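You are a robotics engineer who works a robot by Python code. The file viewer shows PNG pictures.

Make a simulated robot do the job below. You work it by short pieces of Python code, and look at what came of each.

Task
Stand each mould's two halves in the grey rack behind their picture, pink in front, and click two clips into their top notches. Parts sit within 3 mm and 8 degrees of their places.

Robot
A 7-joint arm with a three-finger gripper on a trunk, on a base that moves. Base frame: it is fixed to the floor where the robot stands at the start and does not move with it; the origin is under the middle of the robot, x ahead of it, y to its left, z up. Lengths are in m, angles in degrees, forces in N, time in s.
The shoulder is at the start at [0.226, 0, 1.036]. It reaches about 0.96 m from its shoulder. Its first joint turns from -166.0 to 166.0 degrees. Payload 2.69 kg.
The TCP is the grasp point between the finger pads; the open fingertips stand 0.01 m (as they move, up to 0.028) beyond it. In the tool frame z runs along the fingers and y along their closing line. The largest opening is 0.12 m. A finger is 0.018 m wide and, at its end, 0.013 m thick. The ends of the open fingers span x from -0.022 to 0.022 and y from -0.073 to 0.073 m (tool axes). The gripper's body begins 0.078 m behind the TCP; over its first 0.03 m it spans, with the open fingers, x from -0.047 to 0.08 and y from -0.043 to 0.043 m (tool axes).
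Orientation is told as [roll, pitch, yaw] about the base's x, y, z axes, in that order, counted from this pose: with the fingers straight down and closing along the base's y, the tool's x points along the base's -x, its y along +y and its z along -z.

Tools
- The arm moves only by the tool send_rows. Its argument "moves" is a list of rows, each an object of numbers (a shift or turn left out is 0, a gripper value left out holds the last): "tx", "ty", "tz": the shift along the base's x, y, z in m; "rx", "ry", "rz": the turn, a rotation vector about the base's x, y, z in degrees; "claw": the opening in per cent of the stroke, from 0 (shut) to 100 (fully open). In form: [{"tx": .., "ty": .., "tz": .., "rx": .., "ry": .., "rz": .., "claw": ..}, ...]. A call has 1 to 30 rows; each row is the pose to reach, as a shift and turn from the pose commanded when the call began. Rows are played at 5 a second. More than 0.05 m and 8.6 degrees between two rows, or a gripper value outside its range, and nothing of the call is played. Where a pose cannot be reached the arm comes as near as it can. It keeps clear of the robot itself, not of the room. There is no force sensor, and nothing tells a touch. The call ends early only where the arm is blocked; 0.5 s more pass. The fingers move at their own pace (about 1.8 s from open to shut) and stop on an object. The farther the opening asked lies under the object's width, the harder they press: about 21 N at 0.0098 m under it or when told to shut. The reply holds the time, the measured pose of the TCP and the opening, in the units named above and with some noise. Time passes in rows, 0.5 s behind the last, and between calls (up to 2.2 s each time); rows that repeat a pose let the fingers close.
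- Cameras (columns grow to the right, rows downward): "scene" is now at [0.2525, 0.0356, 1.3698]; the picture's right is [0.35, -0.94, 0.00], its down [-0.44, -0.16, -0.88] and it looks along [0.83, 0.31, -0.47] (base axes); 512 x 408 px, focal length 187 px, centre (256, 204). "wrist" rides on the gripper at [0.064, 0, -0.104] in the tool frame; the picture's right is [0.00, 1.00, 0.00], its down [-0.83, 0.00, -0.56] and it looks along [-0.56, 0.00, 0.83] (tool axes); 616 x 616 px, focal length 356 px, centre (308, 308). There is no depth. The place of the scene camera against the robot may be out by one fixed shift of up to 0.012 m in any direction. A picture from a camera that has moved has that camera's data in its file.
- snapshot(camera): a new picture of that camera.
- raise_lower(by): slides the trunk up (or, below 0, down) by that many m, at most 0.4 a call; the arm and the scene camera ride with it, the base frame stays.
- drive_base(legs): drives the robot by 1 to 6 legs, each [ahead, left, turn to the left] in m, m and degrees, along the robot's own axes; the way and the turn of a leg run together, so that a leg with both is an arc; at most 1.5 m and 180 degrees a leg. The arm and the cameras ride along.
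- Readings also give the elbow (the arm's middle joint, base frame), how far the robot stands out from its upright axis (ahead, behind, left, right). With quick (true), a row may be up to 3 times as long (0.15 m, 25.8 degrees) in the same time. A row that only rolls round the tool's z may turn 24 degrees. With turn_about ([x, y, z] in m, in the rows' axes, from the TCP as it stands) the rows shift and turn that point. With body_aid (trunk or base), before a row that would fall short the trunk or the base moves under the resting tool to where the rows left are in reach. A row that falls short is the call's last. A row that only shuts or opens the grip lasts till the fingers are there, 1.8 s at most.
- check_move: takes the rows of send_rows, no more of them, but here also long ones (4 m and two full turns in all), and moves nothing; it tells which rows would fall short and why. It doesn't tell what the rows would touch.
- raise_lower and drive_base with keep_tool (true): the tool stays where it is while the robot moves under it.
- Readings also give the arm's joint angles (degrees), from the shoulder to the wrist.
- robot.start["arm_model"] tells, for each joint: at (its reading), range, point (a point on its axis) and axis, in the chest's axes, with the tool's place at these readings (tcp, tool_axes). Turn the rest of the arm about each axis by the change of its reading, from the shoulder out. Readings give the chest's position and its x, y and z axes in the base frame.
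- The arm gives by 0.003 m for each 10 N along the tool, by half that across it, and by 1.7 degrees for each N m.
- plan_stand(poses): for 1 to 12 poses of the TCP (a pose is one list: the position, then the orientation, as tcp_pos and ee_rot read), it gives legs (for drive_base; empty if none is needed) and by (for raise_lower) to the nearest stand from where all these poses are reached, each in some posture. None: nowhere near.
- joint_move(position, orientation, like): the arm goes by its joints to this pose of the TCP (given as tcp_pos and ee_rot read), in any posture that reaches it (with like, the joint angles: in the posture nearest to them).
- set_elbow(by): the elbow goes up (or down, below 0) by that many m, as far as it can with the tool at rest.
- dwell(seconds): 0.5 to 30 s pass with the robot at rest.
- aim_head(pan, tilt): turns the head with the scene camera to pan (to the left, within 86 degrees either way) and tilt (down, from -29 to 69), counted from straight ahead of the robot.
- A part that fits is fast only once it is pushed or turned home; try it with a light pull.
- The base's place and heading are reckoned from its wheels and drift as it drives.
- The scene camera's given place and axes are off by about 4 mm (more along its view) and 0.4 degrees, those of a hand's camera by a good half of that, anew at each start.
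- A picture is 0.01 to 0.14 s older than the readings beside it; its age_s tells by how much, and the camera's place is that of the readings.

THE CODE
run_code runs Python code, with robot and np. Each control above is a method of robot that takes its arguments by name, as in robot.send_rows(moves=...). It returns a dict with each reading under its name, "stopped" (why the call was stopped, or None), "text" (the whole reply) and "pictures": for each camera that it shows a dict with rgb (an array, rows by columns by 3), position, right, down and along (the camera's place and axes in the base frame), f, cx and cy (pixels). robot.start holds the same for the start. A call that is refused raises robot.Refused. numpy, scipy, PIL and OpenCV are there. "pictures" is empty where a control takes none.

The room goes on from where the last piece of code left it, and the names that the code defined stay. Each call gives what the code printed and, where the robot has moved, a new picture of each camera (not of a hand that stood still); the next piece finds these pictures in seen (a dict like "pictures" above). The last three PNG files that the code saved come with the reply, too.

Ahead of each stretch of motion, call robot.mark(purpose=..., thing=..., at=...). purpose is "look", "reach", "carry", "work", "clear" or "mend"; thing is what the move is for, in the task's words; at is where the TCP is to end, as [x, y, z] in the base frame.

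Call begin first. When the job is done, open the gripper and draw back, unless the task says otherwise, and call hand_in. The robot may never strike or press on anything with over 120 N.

Request:
begin()

```text
The code runs in /workdir/runs/start0.
clock: 0.0
tcp_pos: [0.1897, 0.3146, 1.0592]
ee_rot: [0.0, 0.0, -0.1]
finger_gap: 0.1199
joint angles: [-26.9, 111.5, -55.9, 122.5, -52.6, 104.1, -19.1]
elbow: [0.5056, 0.1724, 1.1838]
trunk travel left (down, up): [-0.613, 0.0]
robot x, y, heading: [-0.0003, -0.0026, -0.1]
stands out: [0.568, 0.306, 0.395, 0.306]
chest position: [0.1266, -0.0002, 1.0368]
chest axes: [[1.0, 0.0, 0.0], [0.0, 1.0, 0.0], [0.0, 0.0, 1.0]]
head pan, tilt: [20.2, 28.0]
at 0 s; pictures: scene, wrist
```

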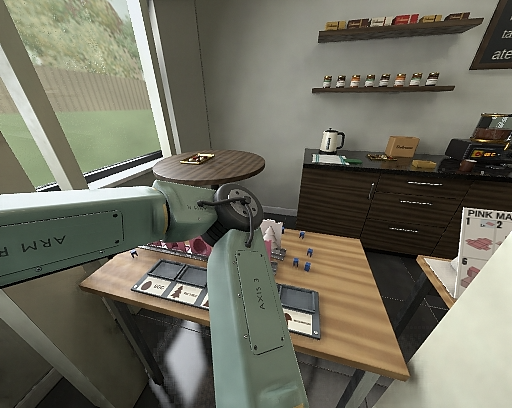

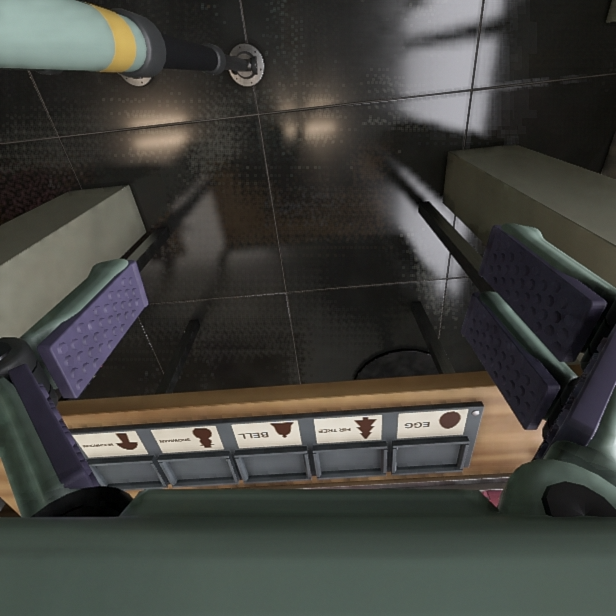

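```python
import json
from PIL import Image
print(robot.start.keys())
for k,v in robot.start.items():
    if k not in('pictures',): print(k, v)
for c,p in robot.start['pictures'].items():
    print(c,{k:v for k,v in p.items() if k!='rgb'})
Image.fromarray(robot.start['pictures']['scene']['rgb']).resize((1536,1224),Image.LANCZOS).save('s.png')
```

```text
dict_keys(['stopped', 'text', 'clock', 'tcp_pos', 'ee_rot', 'finger_gap', 'joint angles', 'elbow', 'trunk travel left (down, up)', 'robot x, y, heading', 'stands out', 'chest position', 'chest axes', 'head pan, tilt', 'pictures', 'arm_model'])
stopped None
text clock: 0.0
tcp_pos: [0.1897, 0.3146, 1.0592]
ee_rot: [0.0, 0.0, -0.1]
finger_gap: 0.1199
joint angles: [-26.9, 111.5, -55.9, 122.5, -52.6, 104.1, -19.1]
elbow: [0.5056, 0.1724, 1.1838]
trunk travel left (down, up): [-0.613, 0.0]
robot x, y, heading: [-0.0003, -0.0026, -0.1]
stands out: [0.568, 0.306, 0.395, 0.306]
chest position: [0.1266, -0.0002, 1.0368]
chest axes: [[1.0, 0.0, 0.0], [0.0, 1.0, 0.0], [0.0, 0.0, 1.0]]
head pan, tilt: [20.2, 28.0]
clock 0.0
tcp_pos [0.1897, 0.3146, 1.0592]
ee_rot [0.0, 0.0, -0.1]
finger_gap 0.1199
joint angles [-26.9, 111.5, -55.9, 122.5, -52.6, 104.1, -19.1]
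elbow [0.5056, 0.1724, 1.1838]
trunk travel left (down, up) [-0.613, 0.0]
robot x, y, heading [-0.0003, -0.0026, -0.1]
stands out [0.568, 0.306, 0.395, 0.306]
chest position [0.1266, -0.0002, 1.0368]
chest axes [[1.0, 0.0, 0.0], [0.0, 1.0, 0.0], [0.0, 0.0, 1.0]]
head pan, tilt [20.2, 28.0]
arm_model {'at': [-26.93, 111.46, -55.85, 122.46, -52.59, 104.14, -19.13], 'range': [[-164.0, 164.0], [-66.0, 124.0], [-147.0, 147.0], [2.0, 147.0], [-164.0, 164.0], [-115.0, 115.0], [-172.0, 172.0]], 'point': [[0.1, 0.0, 0.1], [0.1, 0.0, 0.0], [0.1896, 0.0455, 0.0395], [0.379, 0.1745, 0.1501], [0.2876, 0.2359, 0.1991], [0.0633, 0.3137, 0.2589], [0.0633, 0.3137, 0.1889]], 'axis': [[0.0, 0.0, -1.0], [0.453, -0.8915, 0.0], [0.8297, 0.4216, 0.3659], [-0.0157, -0.6376, 0.7702], [-0.9161, 0.3178, 0.2444], [-0.3277, -0.9448, -0.0001], [-0.0001, 0.0001, -1.0]], 'slides': [False, False, False, False, False, False, False], 'tcp': [0.0633, 0.3137, 0.0235], 'tool_axes': [[-1.0, 0.0001, 0.0001], [0.0001, 1.0, 0.0001], [-0.0001, 0.0001, -1.0]]}
scene {'position': array([0.2525, 0.0356, 1.3698]), 'right': array([ 0.3457, -0.9384,  0.    ]), 'down': array([-0.4399, -0.1621, -0.8833]), 'along': array([ 0.8288,  0.3053, -0.4688]), 'f': 186.9, 'cx': 256.0, 'cy': 204.0, 'age_s': 0.019}
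wrist {'position': array([0.125 , 0.3124, 1.1636]), 'right': array([-4.4e-03,  1.0e+00,  7.0e-04]), 'down': array([0.8305, 0.0033, 0.5571]), 'along': array([ 0.5571,  0.0031, -0.8305]), 'f': 355.5, 'cx': 308.0, 'cy': 308.0, 'age_s': 0.046}
at 0 s; pictures: s.png
```

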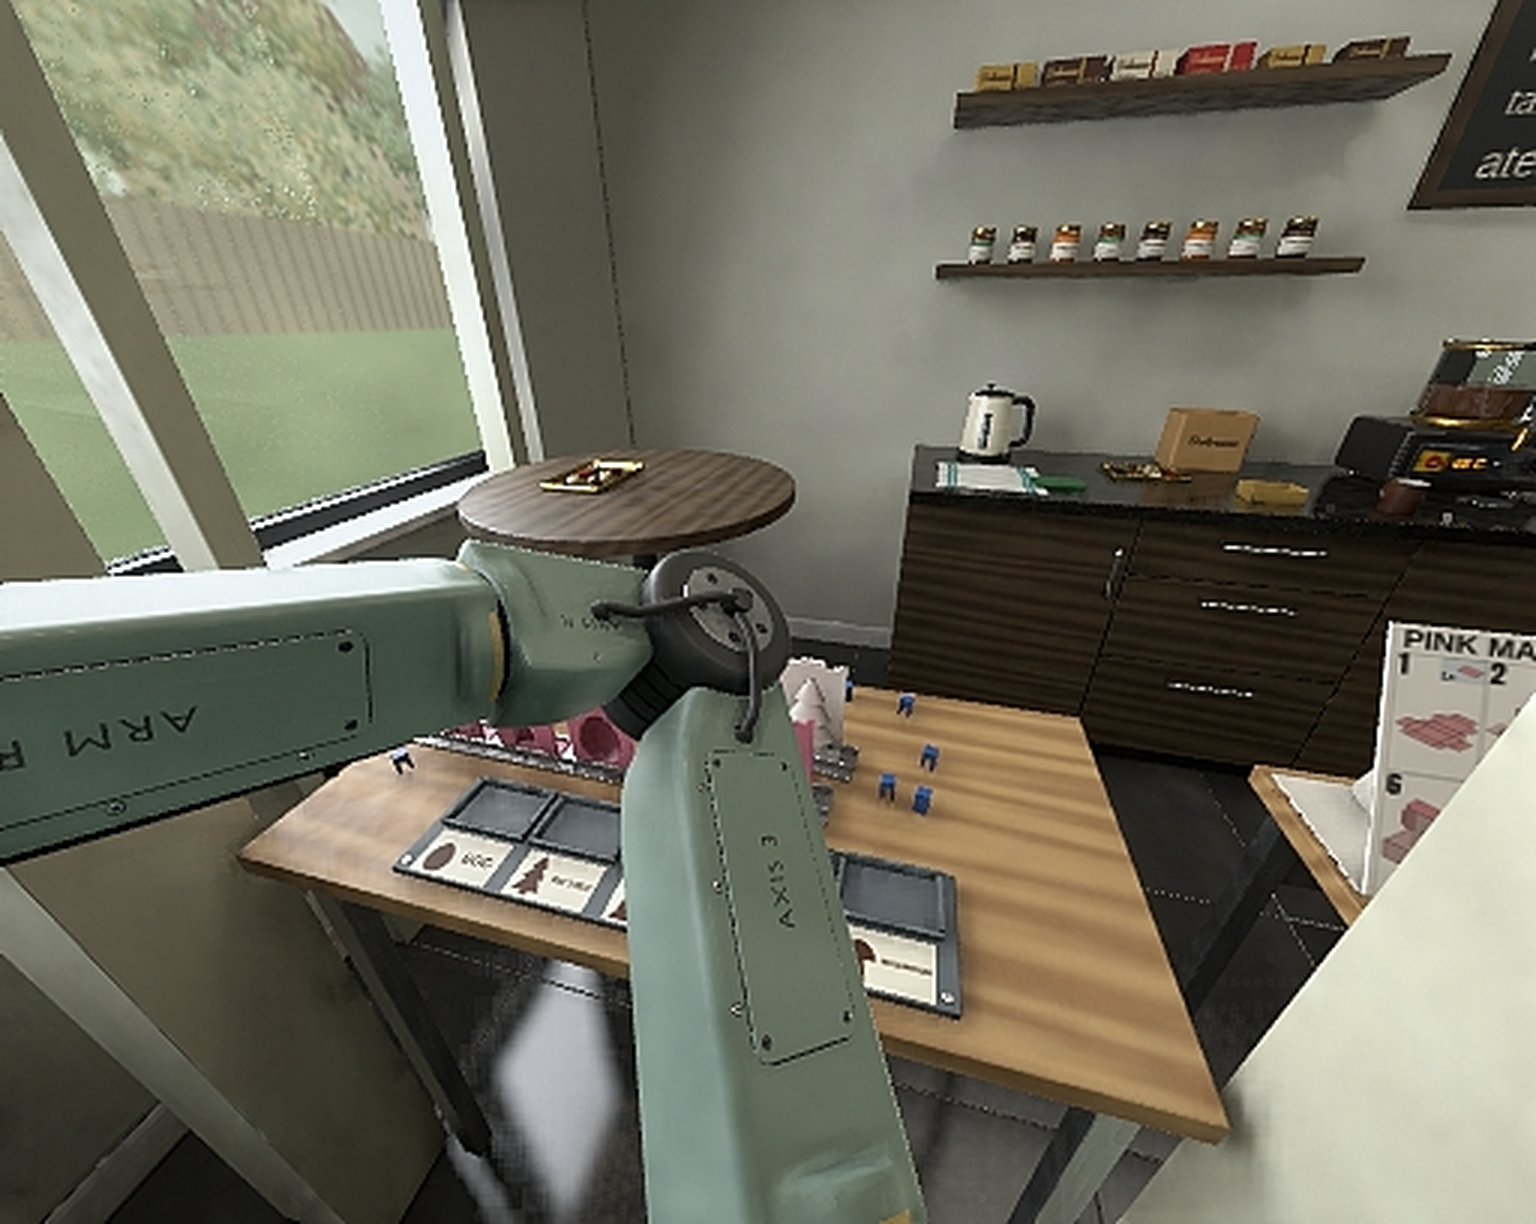

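```python
import cv2
from scipy.spatial.transform import Rotation as Rot
np.set_printoptions(precision=4,suppress=True,linewidth=160)
P0=robot.start['pictures']
def ray(p,u,v):
    d=np.array(p['along'])+np.array(p['right'])*(u-p['cx'])/p['f']+np.array(p['down'])*(v-p['cy'])/p['f']
    return np.array(p['position']),d/np.linalg.norm(d)
def onz(p,u,v,z):
    o,d=ray(p,u,v); return o+d*(z-o[2])/d[2]
def proj(p,X):
    X=np.asarray(X,float)-np.array(p['position'])
    z=X@np.array(p['along'])
    return np.stack([p['cx']+p['f']*(X@np.array(p['right']))/z,p['cy']+p['f']*(X@np.array(p['down']))/z],-1)
def tri(*obs):
    A=np.zeros((3,3));b=np.zeros(3);rs=[]
    for p,u,v in obs:
        o,d=ray(p,u,v);M=np.eye(3)-np.outer(d,d);A+=M;b+=M@o;rs.append((o,d))
    X=np.linalg.solve(A,b)
    return X,[float(np.linalg.norm(np.cross(X-o,d))) for o,d in rs]
def crop(p,box,s,name,grid=False,gain=1.0,pts=None):
    x0,y0,x1,y1=box
    im=Image.fromarray(p['rgb']).crop(box).resize((int((x1-x0)*s),int((y1-y0)*s)),Image.BICUBIC)
    a=np.array(im)
    if gain!=1: a=(255*(a/255.)**(1/gain)).astype(np.uint8)
    a=np.ascontiguousarray(a)
    if grid:
        for x in range((x0//grid+1)*grid,x1,grid):
            X=int((x-x0+.5)*s); cv2.line(a,(X,0),(X,8),(255,255,0),1); cv2.putText(a,str(x),(X-12,20),0,.4,(255,255,0),1)
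        for y in range((y0//grid+1)*grid,y1,grid):
            Y=int((y-y0+.5)*s); cv2.line(a,(0,Y),(8,Y),(255,255,0),1); cv2.putText(a,str(y),(10,Y+4),0,.4,(255,255,0),1)
    if pts is not None:
        for q in pts:
            cv2.drawMarker(a,(int((q[0]-x0+.5)*s),int((q[1]-y0+.5)*s)),(0,255,0),cv2.MARKER_CROSS,9,1)
    Image.fromarray(a).save(name)
crop(P0['scene'],(70,200,420,400),4,'a.png',20)
crop(P0['wrist'],(40,360,560,520),3,'b.png',20)
print(tri((P0['scene'],134.7,286.5),(P0['wrist'],476,412)))
print(tri((P0['scene'],146,285),(P0['wrist'],450,419.5)))
```

```text
(array([0.4961, 0.5356, 0.8562]), [0.003051328021159143, 0.0030513280211588454])
(array([0.5125, 0.506 , 0.8558]), [0.0037359260004155527, 0.0037359260004155813])
at 0 s; pictures: a.png, b.png
```

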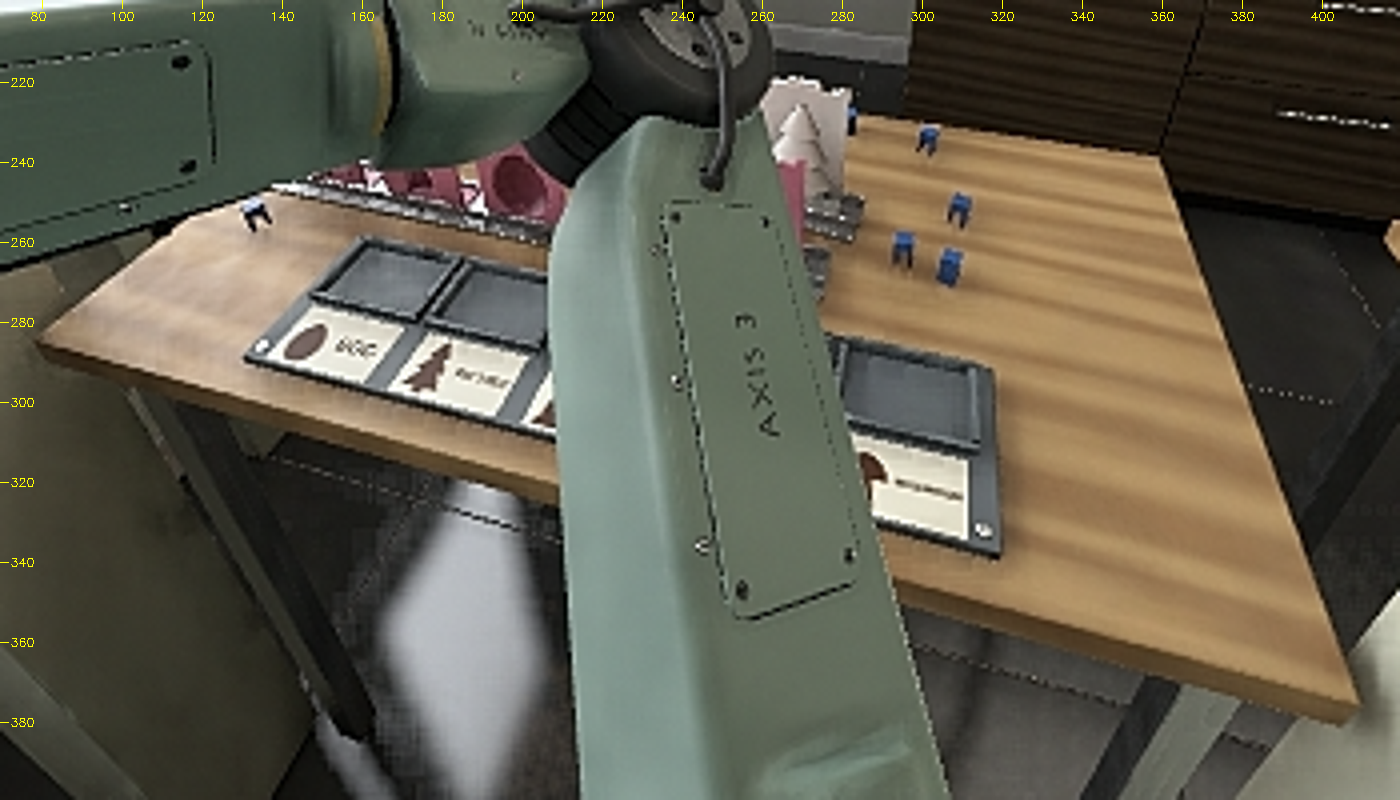

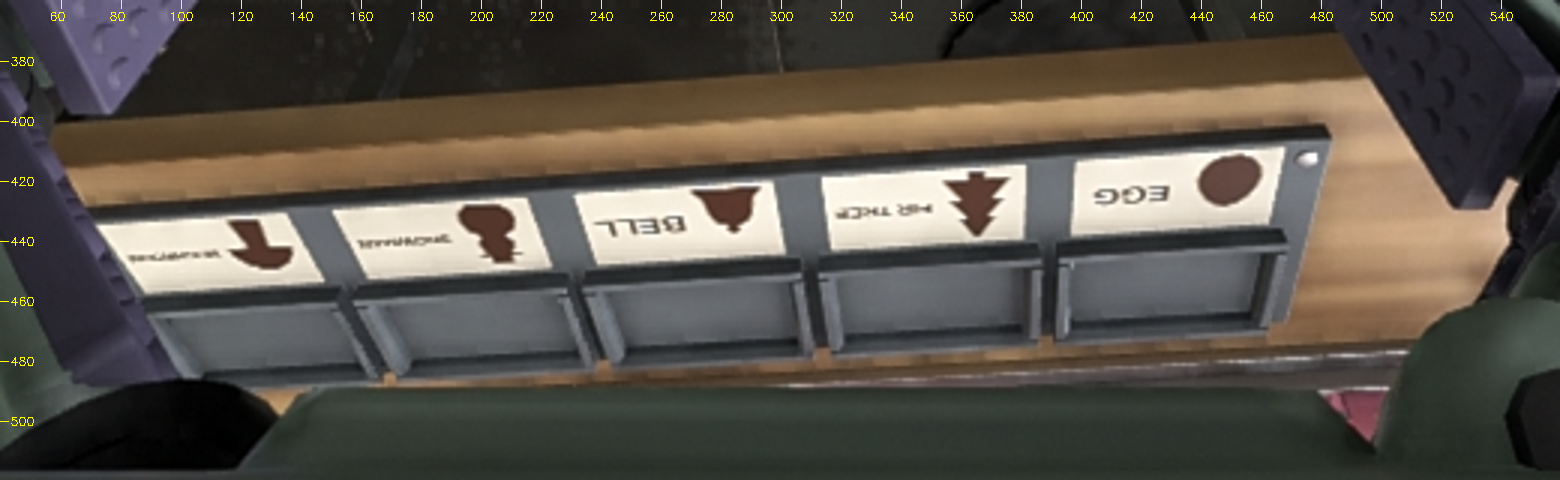

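```python
S=P0['scene'];Z=0.85
for n,(u,v) in dict(tNL=(78.5,284),tNR=(408,375),tFR=(359,238.5),rackNL=(131,289),rackNR=(319,338),rackFR=(317,291),rackFL=(159.5,258.5),clipL=(133.5,256),c1=(295,265),c2=(306.5,270),c3=(309,255),c4=(301,237),stand1R=(275,274),stand2R=(283,259),stand1L=(140,249)).items():
    print(n,onz(S,u,v,Z))
help(robot.mark)
print([m for m in dir(robot) if not m.startswith('_')])
```

```text
tNL [0.4441 0.7274 0.85  ]
tNR [ 0.5405 -0.2112  0.85  ]
tFR [ 1.0243 -0.1633  0.85  ]
rackNL [0.4899 0.5486 0.85  ]
rackNR [ 0.5496 -0.0244  0.85  ]
rackFR [ 0.6878 -0.0095  0.85  ]
rackFL [0.6261 0.567  0.85  ]
clipL [0.6015 0.6723 0.85  ]
c1 [0.7725 0.0744 0.85  ]
c2 [0.7631 0.0319 0.85  ]
c3 [0.8433 0.0319 0.85  ]
c4 [0.9467 0.0778 0.85  ]
stand1R [0.707  0.1326 0.85  ]
stand2R [0.787  0.1226 0.85  ]
stand1L [0.6402 0.6829 0.85  ]
Help on function call in module __main__:

call(**given)

['Refused', 'start']
at 0 s; pictures: none, as the robot has not moved
```

```python
W=P0['wrist']
for n,(u,v) in dict(L1=(445,193),L2=(448,152),L3=(497,146),R1=(130,186),R2=(147,232),R3=(83,190)).items(): print(n,onz(W,u,v,0))
print(onz(S,148,382,0),onz(S,138,405,0))
robot.mark(purpose="look",thing="room to the left of the robot",at=[0.19,0.315,1.059])
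r=robot.aim_head(pan=70,tilt=50)
print(r['text'])
```

```text
L1 [0.4552 0.7585 0.    ]
L2 [0.3317 0.7406 0.    ]
L3 [0.3143 0.8848 0.    ]
R1 [ 0.4373 -0.2554  0.    ]
R2 [ 0.5924 -0.2394  0.    ]
R3 [ 0.4506 -0.4103  0.    ]
[0.4722 0.7604 0.    ] [0.3852 0.7341 0.    ]
clock: 1.6
tcp_pos: [0.1897, 0.3146, 1.0592]
ee_rot: [0.0, 0.0, -0.1]
finger_gap: 0.1199
joint angles: [-26.9, 111.5, -55.9, 122.5, -52.6, 104.1, -19.1]
elbow: [0.5056, 0.1724, 1.1838]
trunk travel left (down, up): [-0.613, 0.0]
robot x, y, heading: [-0.0003, -0.0026, -0.1]
stands out: [0.568, 0.306, 0.395, 0.306]
chest position: [0.1266, -0.0002, 1.0368]
chest axes: [[1.0, 0.0, 0.0], [0.0, 1.0, 0.0], [0.0, 0.0, 1.0]]
head pan, tilt: [69.9, 49.9]
at 2 s; pictures: scene, wrist
```

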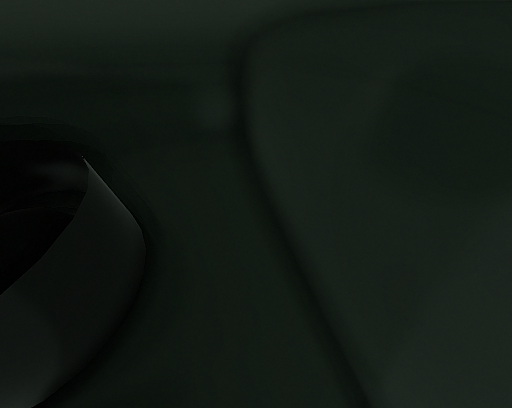

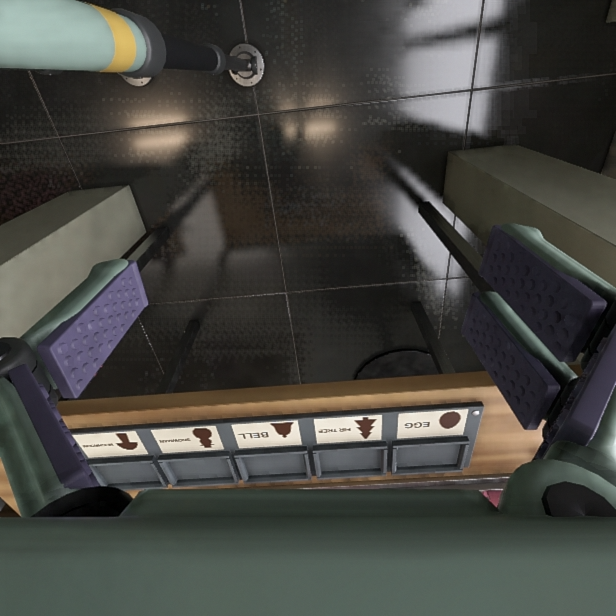

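```python
R0=np.array([[-1,0,0],[0,1,0],[0,0,-1.]])
def RR(roll=0,pitch=0,yaw=0): return Rot.from_euler('xyz',[roll,pitch,yaw],degrees=True).as_matrix()@R0
def eul(R): return Rot.from_matrix(R@R0.T).as_euler('xyz',degrees=True)
AM=robot.start['arm_model']
def fk(q):
    R=np.eye(3);t=np.zeros(3);pts=[]
    for i in range(7):
        p=np.array(AM['point'][i]);a=np.array(AM['axis'][i]);a=a/np.linalg.norm(a)
        pts.append(R@p+t)
        Ri=Rot.from_rotvec(a*np.radians(q[i]-AM['at'][i])).as_matrix()
        t=t+R@(p-Ri@p);R=R@Ri
    return R@np.array(AM['tcp'])+t,R@np.array(AM['tool_axes']).T,np.array(pts)
class C: pass
st=C(); st.p=np.array(r['tcp_pos']); st.R=RR(*r['ee_rot']); st.claw=100; st.last=r
def mkrows(wps,step=0.04,astep=7.5,ease=True):
    """wps: list of (pos,R,claw[,step]); gives absolute poses"""
    out=[];p=st.p.copy();R=st.R.copy();c=st.claw
    for w in wps:
        p1=p if w[0] is None else np.array(w[0],float); R1=R if w[1] is None else w[1]; c1=c if w[2] is None else w[2]
        s=w[3] if len(w)>3 else step
        rv=Rot.from_matrix(R1@R.T).as_rotvec()
        n=max(1,int(np.ceil(max(np.linalg.norm(p1-p)/s,np.degrees(np.linalg.norm(rv))/astep)-1e-6)))
        for i in range(1,n+1):
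            f=i/n
            out.append((p+(p1-p)*f,Rot.from_rotvec(rv*f).as_matrix()@R,c1))
        p,R,c=p1,R1,c1
    return out
def torows(poses):
    rows=[]
    for p,R,c in poses:
        d=p-st.p;rv=Rot.from_matrix(R@st.R.T).as_rotvec(degrees=True)
        rows.append(dict(tx=float(d[0]),ty=float(d[1]),tz=float(d[2]),rx=float(rv[0]),ry=float(rv[1]),rz=float(rv[2]),claw=float(c)))
    return rows
def brief(r):
    print('t',r['clock'],'tcp',r['tcp_pos'],'rot',r['ee_rot'],'gap',r['finger_gap'],'q',r['joint angles'],'elb',r['elbow'],'trunk',r['trunk travel left (down, up)'],'STOP' if r['stopped'] else '',r['stopped'] or '')
def play(poses,**kw):
    for i in range(0,len(poses),30):
        ch=poses[i:i+30]
        r=robot.send_rows(moves=torows(ch),**kw); st.last=r
        st.p,st.R,st.claw=ch[-1][0].copy(),ch[-1][1].copy(),ch[-1][2]
        brief(r); print('   err mm',(np.array(r['tcp_pos'])-st.p)*1000)
        if r['stopped']:
            print(r['text']); return r
    return r
def go(wps,**kw): return play(mkrows(wps,**kw))
def chk(wps,**kw):
    ps=mkrows(wps,**kw); 
    if len(ps)>30: ps=[ps[int(i)] for i in np.linspace(0,len(ps)-1,30)]
    print(robot.check_move(moves=torows(ps))['text'])
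chk([((0.48,0.28,1.14),RR(0,-8,6),None)])
print(robot.plan_stand(poses=[[0.95,0.08,0.87,0,0,6],[0.6,0.67,0.87,0,0,6],[0.75,0.65,1.05,0,0,6],[0.6,0.28,1.05,0,0,6],[0.64,0.03,0.95,0,0,6]])['text'])
```

```text
every row is in reach
legs: [[0.225, 0.225, 0.0]]
by: 0.0
at 2 s; pictures: scene, wrist
```

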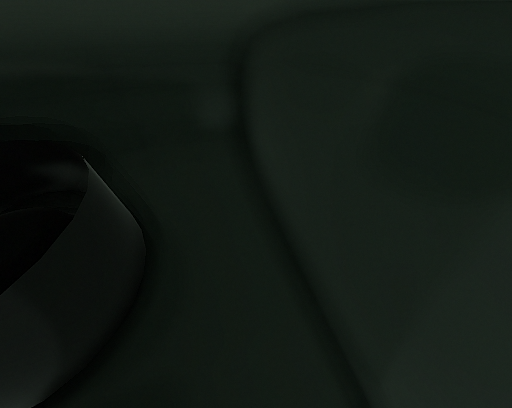

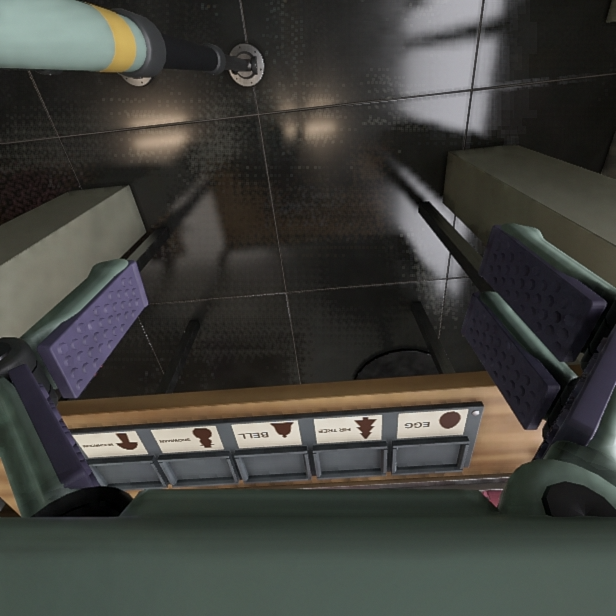

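```python
robot.mark(purpose="reach",thing="mould halves (way in over the rack)",at=[0.53,0.30,1.12])
robot.aim_head(pan=25,tilt=42)
r=go([((0.53,0.30,1.12),RR(0,-3,6),None)])
```

```text
t 5.5 tcp [0.5287, 0.2972, 1.1207] rot [0.0, -2.8, 5.8] gap 0.1199 q [9.9, 113.3, -59.6, 98.2, -63.0, 114.1, -85.9] elb [0.55, -0.0271, 1.195] trunk [-0.613, 0.0]  
   err mm [-1.3 -2.8  0.7]
at 6 s; pictures: scene, wrist
```

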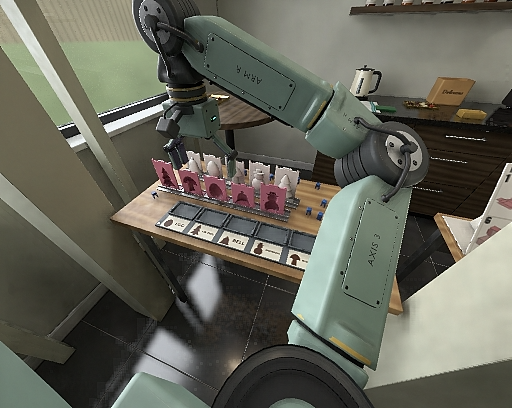

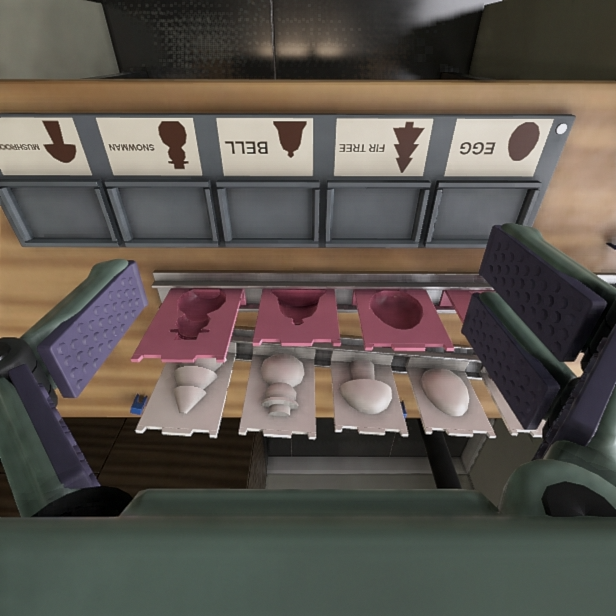

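```python
P1=dict(seen)
def crop180(p,box,s,name,gain=1.0):
    crop(p,box,s,name,False,gain); Image.open(name).rotate(180).save(name)
crop(P1['scene'],(130,130,350,280),7,'a.png',20)
crop180(P1['wrist'],(110,260,560,450),3.5,'b.png')
crop180(P1['wrist'],(0,100,616,270),2.6,'c.png',1.3)
```

```text
at 6 s; pictures: a.png, b.png, c.png
```

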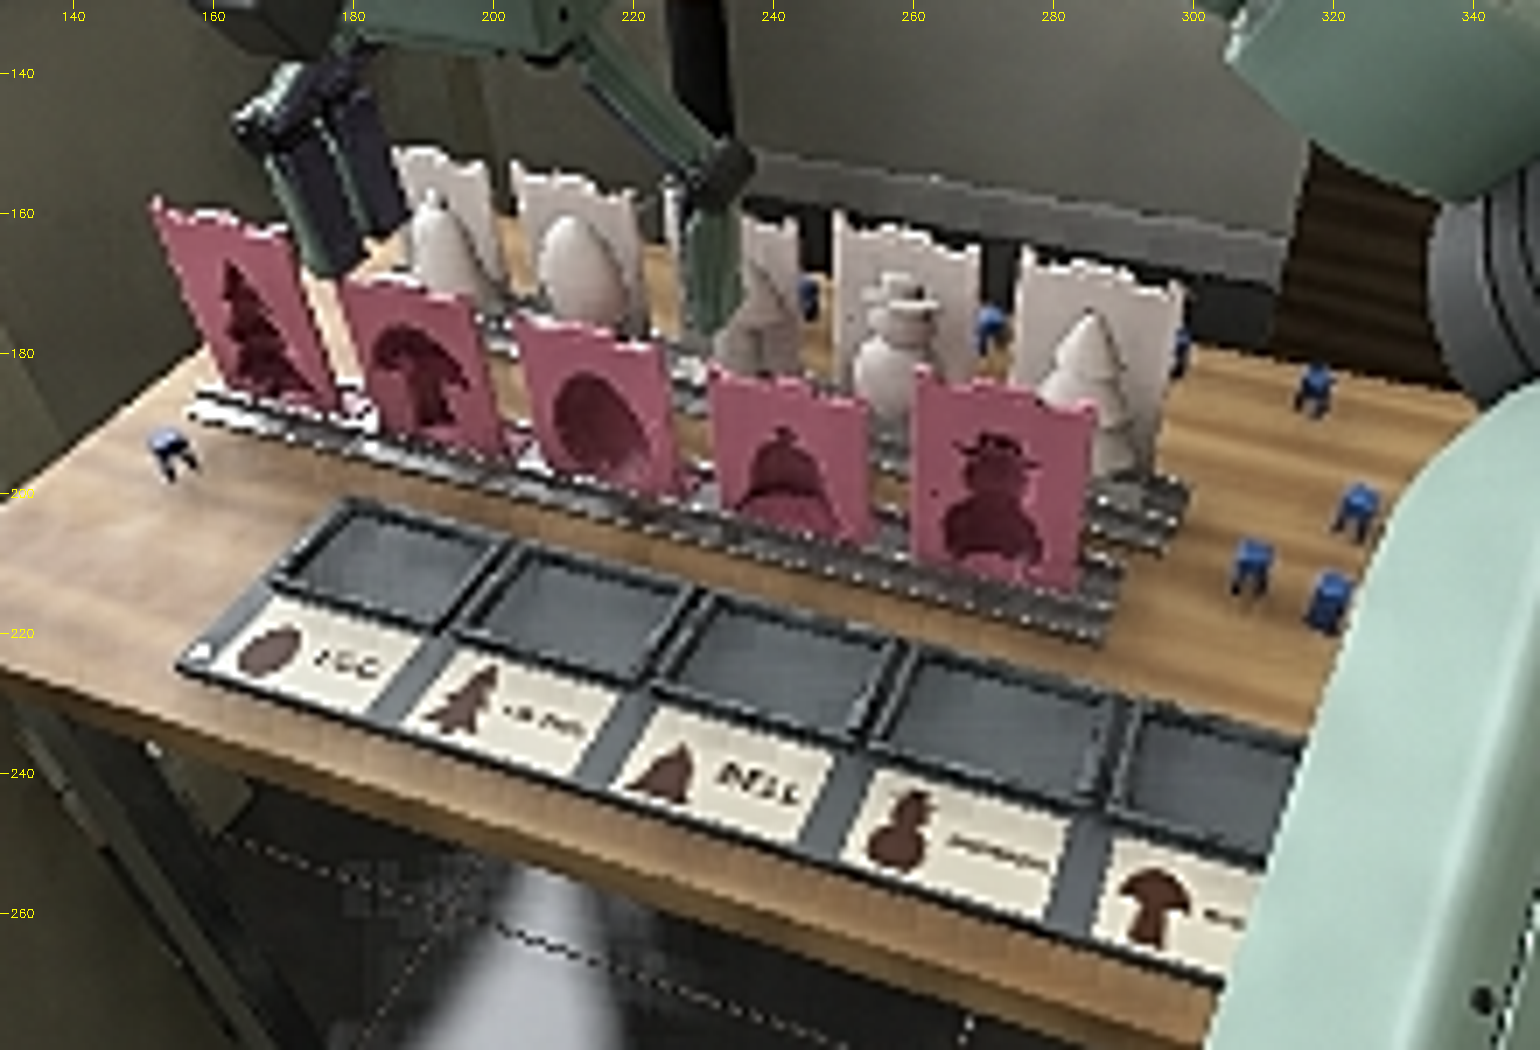

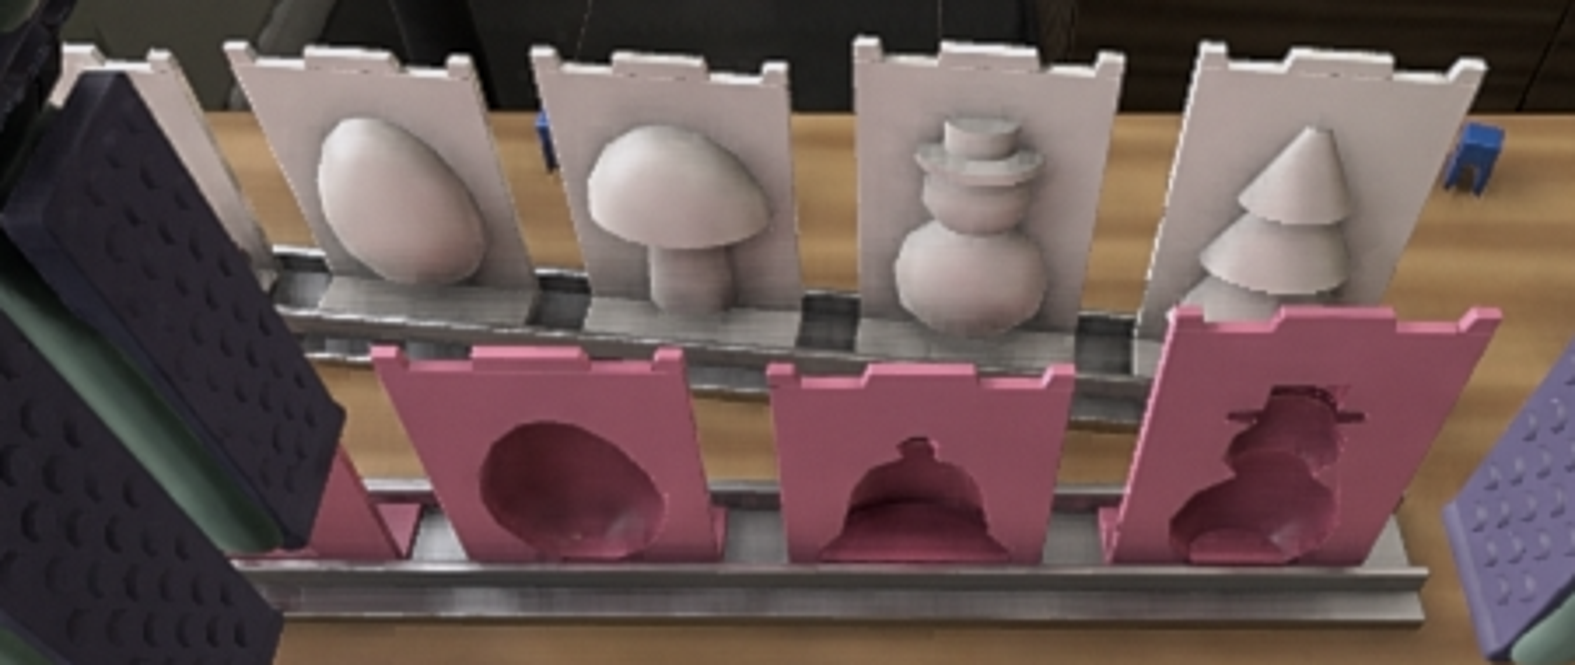

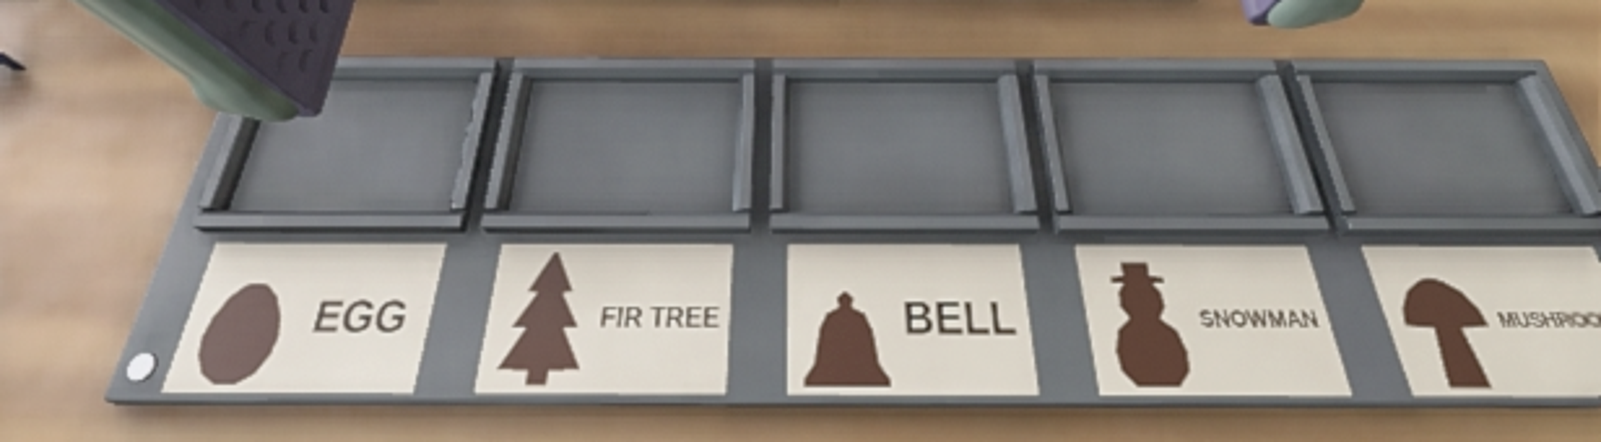

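```python
S=P1['scene'];W1=P1['wrist']
print({k:v for k,v in W1.items() if k!='rgb'})
for (u,v) in [(154.5,196.5),(245,174.5),(271,179),(298,182.5),(317.5,188),(324,205.5),(308.5,213.5),(320,219)]:
    print((u,v),onz(S,u,v,0.85))
print(tri((W1,561.5,129),(P0['wrist'],475.3,412.2)))
print(tri((W1,561.5,129),(S,158.3,222.6)))
crop(W1,(120,265,360,445),6,'a.png',10)
crop(W1,(200,105,440,260),6,'b.png',10,1.3)
crop(W1,(320,265,560,445),6,'c.png',10)
```

```text
{'position': array([0.4603, 0.2883, 1.2215]), 'right': array([-0.1067,  0.9942, -0.0002]), 'down': array([0.7982, 0.0858, 0.5963]), 'along': array([ 0.5929,  0.0635, -0.8028]), 'f': 355.5, 'cx': 308.0, 'cy': 308.0, 'age_s': 0.036}
(154.5, 196.5) [0.603  0.6745 0.85  ]
(245, 174.5) [0.9092 0.4113 0.85  ]
(271, 179) [0.9269 0.284  0.85  ]
(298, 182.5) [0.9529 0.1625 0.85  ]
(317.5, 188) [0.9488 0.0738 0.85  ]
(324, 205.5) [0.8449 0.0277 0.85  ]
(308.5, 213.5) [0.7748 0.0724 0.85  ]
(320, 219) [0.7644 0.0278 0.85  ]
(array([0.4989, 0.5341, 0.8509]), [0.0006986701068611565, 0.0006986701068612516])
(array([0.4954, 0.5277, 0.8647]), [0.003772055106439518, 0.0037720551064392813])
at 6 s; pictures: a.png, b.png, c.png
```

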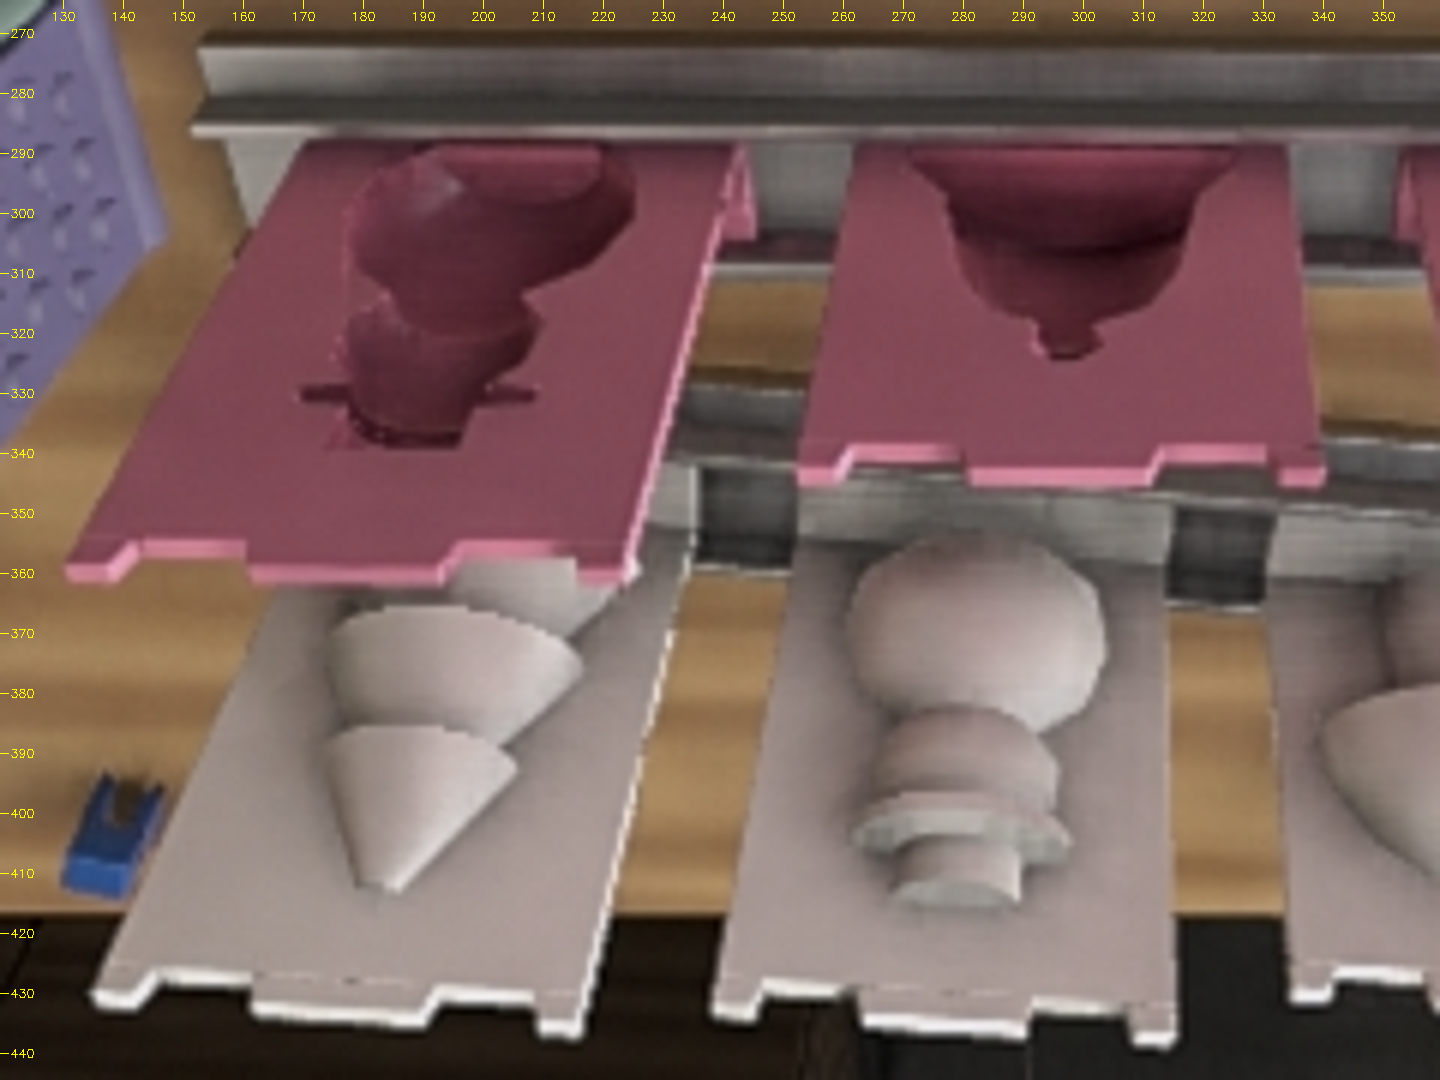

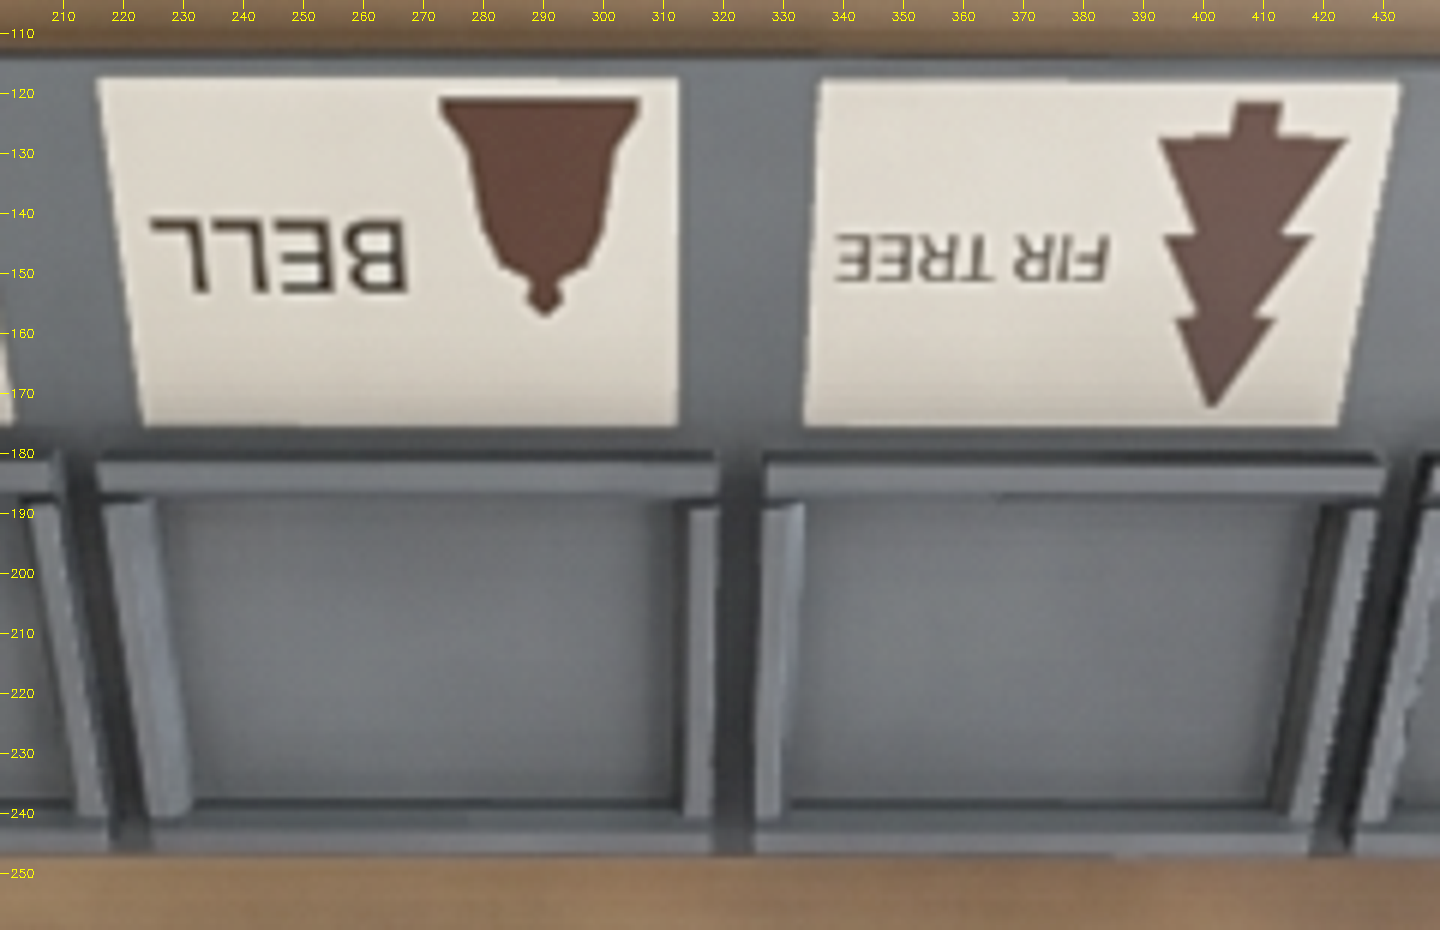

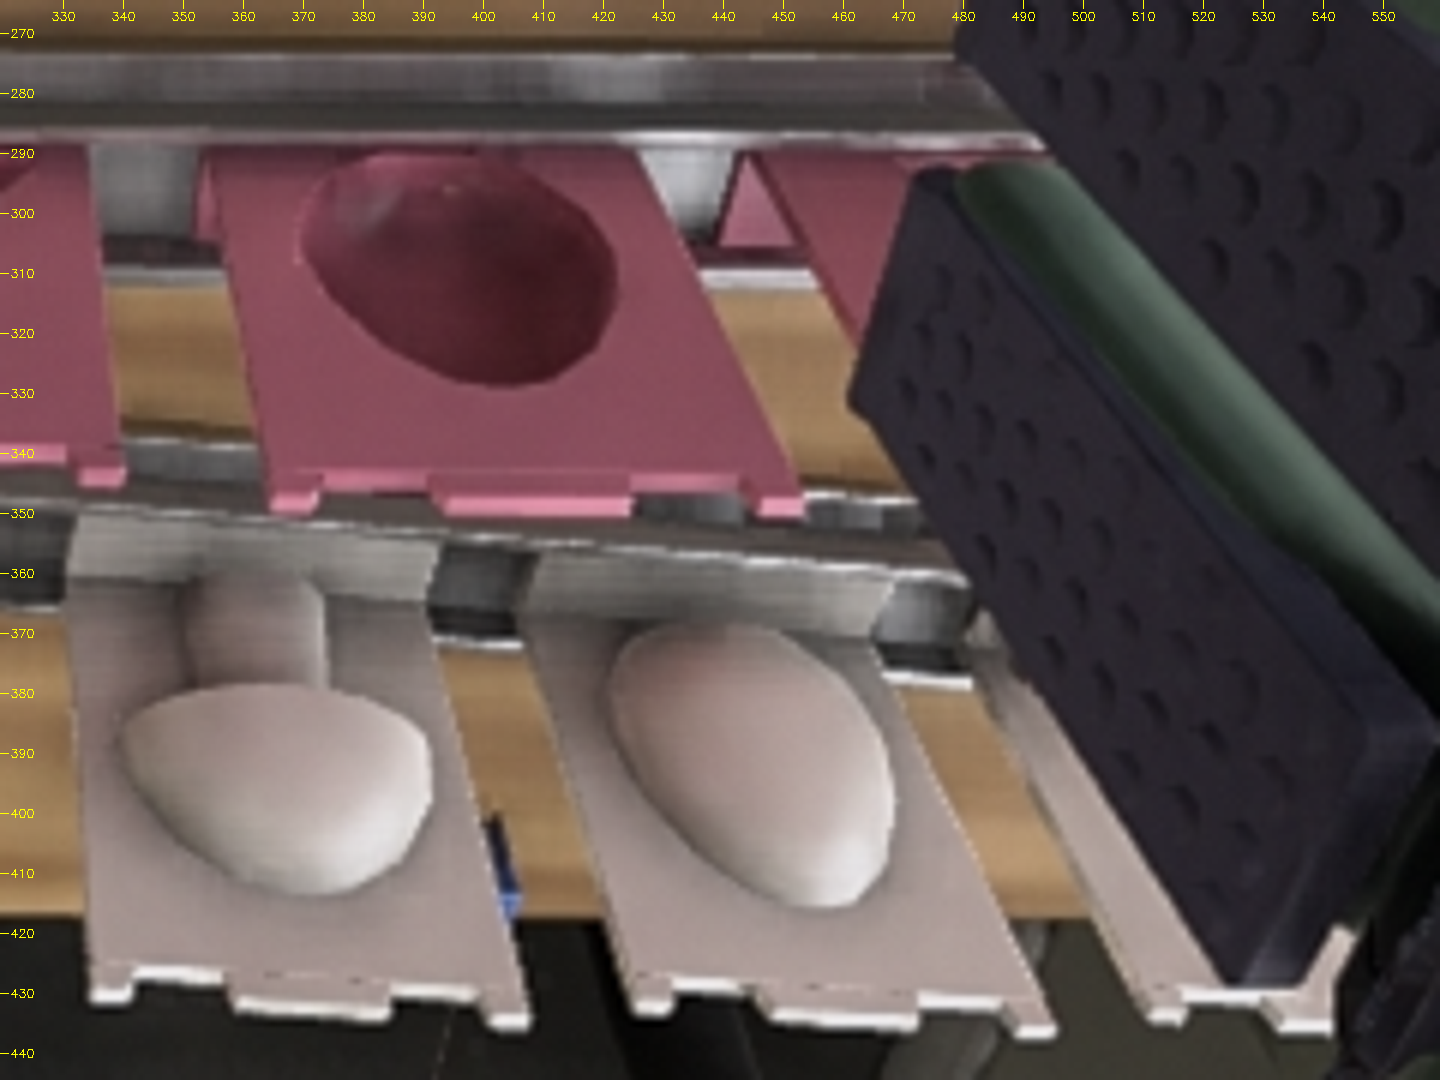

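```python
def T(X,a=6.0):
    c,s=np.cos(np.radians(a)),np.sin(np.radians(a)); X=np.asarray(X); return np.array([c*X[0]+s*X[1],-s*X[0]+c*X[1],X[2]])
def onplane(p,u,v,P,n):
    o,d=ray(p,u,v); return o+d*((np.array(P)-o)@n)/(d@n)
for n,(u,v,z) in dict(lab1=(215.5,117.3,.85),lab2=(312.6,117.4,.85),lab3=(312.4,175.4,.85),lab4=(223.5,175.3,.85),lab5=(336.4,117.8,.85),
   fw_out_bot=(270,179.6,.85),fw_out_top=(270,181.4,.858),fw_in_top=(270,186.6,.858),bw_in_bot=(270,237.7,.85),bw_in_top=(270,243,.858),bw_out_top=(270,247,.858),
   sw_in_bot=(231.5,238,.85),sw_in_top=(225,188,.858),sw_out=(216.5,188,.858),sw2_in=(314.3,189,.858),sw2_out=(319,189,.858),
   footback=(245,304,.852),footback2=(352.5,304.3,.852),footback3=(439.5,305.3,.852),rail0=(200,272.5,.848),
   wf1=(252.5,345,.852),wf2=(252.5,355,.852),wf3=(314.5,358,.852),wf4=(330.5,360.5,.852),wf5=(390.5,364.2,.852),wf6=(407,367.5,.852),wf7=(465,370.5,.852),
   clipa=(137,393.5,.845),clipb=(146.5,395.5,.845)).items():
    print(n,T(onz(W1,u,v,z)))
for z in (0.94,0.95,0.96,0.97,0.98):
    print(z,[T(onz(W1,u,v,z)) for u,v in [(252.5,342.3),(340.3,342.3),(340.3,345.3),(130.3,358),(224,359)]])
```

```text
lab1 [0.5429 0.1526 0.85  ]
lab2 [0.5428 0.2429 0.85  ]
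lab3 [0.5955 0.2433 0.85  ]
lab4 [0.5956 0.1527 0.85  ]
lab5 [0.5431 0.2651 0.85  ]
fw_out_bot [0.5998 0.1998 0.85  ]
fw_out_top [0.5991 0.2005 0.858 ]
fw_in_top [0.6044 0.2002 0.858 ]
bw_in_bot [0.6646 0.1958 0.85  ]
bw_in_top [0.6672 0.1963 0.858 ]
bw_out_top [0.6722 0.196  0.858 ]
sw_in_bot [0.665  0.1521 0.85  ]
sw_in_top [0.6059 0.1543 0.858 ]
sw_out [0.6059 0.1456 0.858 ]
sw2_in [0.6067 0.2452 0.858 ]
sw2_out [0.6067 0.25   0.858 ]
footback [0.7562 0.1582 0.852 ]
footback2 [0.7563 0.2963 0.852 ]
footback3 [0.7576 0.4084 0.852 ]
rail0 [0.7118 0.1075 0.848 ]
wf1 [0.8272 0.1614 0.852 ]
wf2 [0.8466 0.1597 0.852 ]
wf3 [0.8524 0.2487 0.852 ]
wf4 [0.8574 0.2721 0.852 ]
wf5 [0.8648 0.3604 0.852 ]
wf6 [0.8716 0.3857 0.852 ]
wf7 [0.8777 0.4732 0.852 ]
clipa [ 0.9393 -0.0351  0.845 ]
clipb [ 0.9442 -0.0212  0.845 ]
0.94 [array([0.7425, 0.1802, 0.94  ]), array([0.7423, 0.2734, 0.94  ]), array([0.7466, 0.2737, 0.94  ]), array([0.7661, 0.0434, 0.94  ]), array([0.7674, 0.1464, 0.94  ])]
0.95 [array([0.7335, 0.1822, 0.95  ]), array([0.7333, 0.2722, 0.95  ]), array([0.7374, 0.2724, 0.95  ]), array([0.7562, 0.0504, 0.95  ]), array([0.7574, 0.1497, 0.95  ])]
0.96 [array([0.7244, 0.1843, 0.96  ]), array([0.7242, 0.271 , 0.96  ]), array([0.7282, 0.2712, 0.96  ]), array([0.7463, 0.0573, 0.96  ]), array([0.7475, 0.153 , 0.96  ])]
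0.97 [array([0.7154, 0.1864, 0.97  ]), array([0.7152, 0.2697, 0.97  ]), array([0.7191, 0.2699, 0.97  ]), array([0.7364, 0.0642, 0.97  ]), array([0.7376, 0.1563, 0.97  ])]
0.98 [array([0.7064, 0.1885, 0.98  ]), array([0.7062, 0.2685, 0.98  ]), array([0.7099, 0.2687, 0.98  ]), array([0.7265, 0.0712, 0.98  ]), array([0.7277, 0.1595, 0.98  ])]
at 6 s; pictures: none, as the robot has not moved
```

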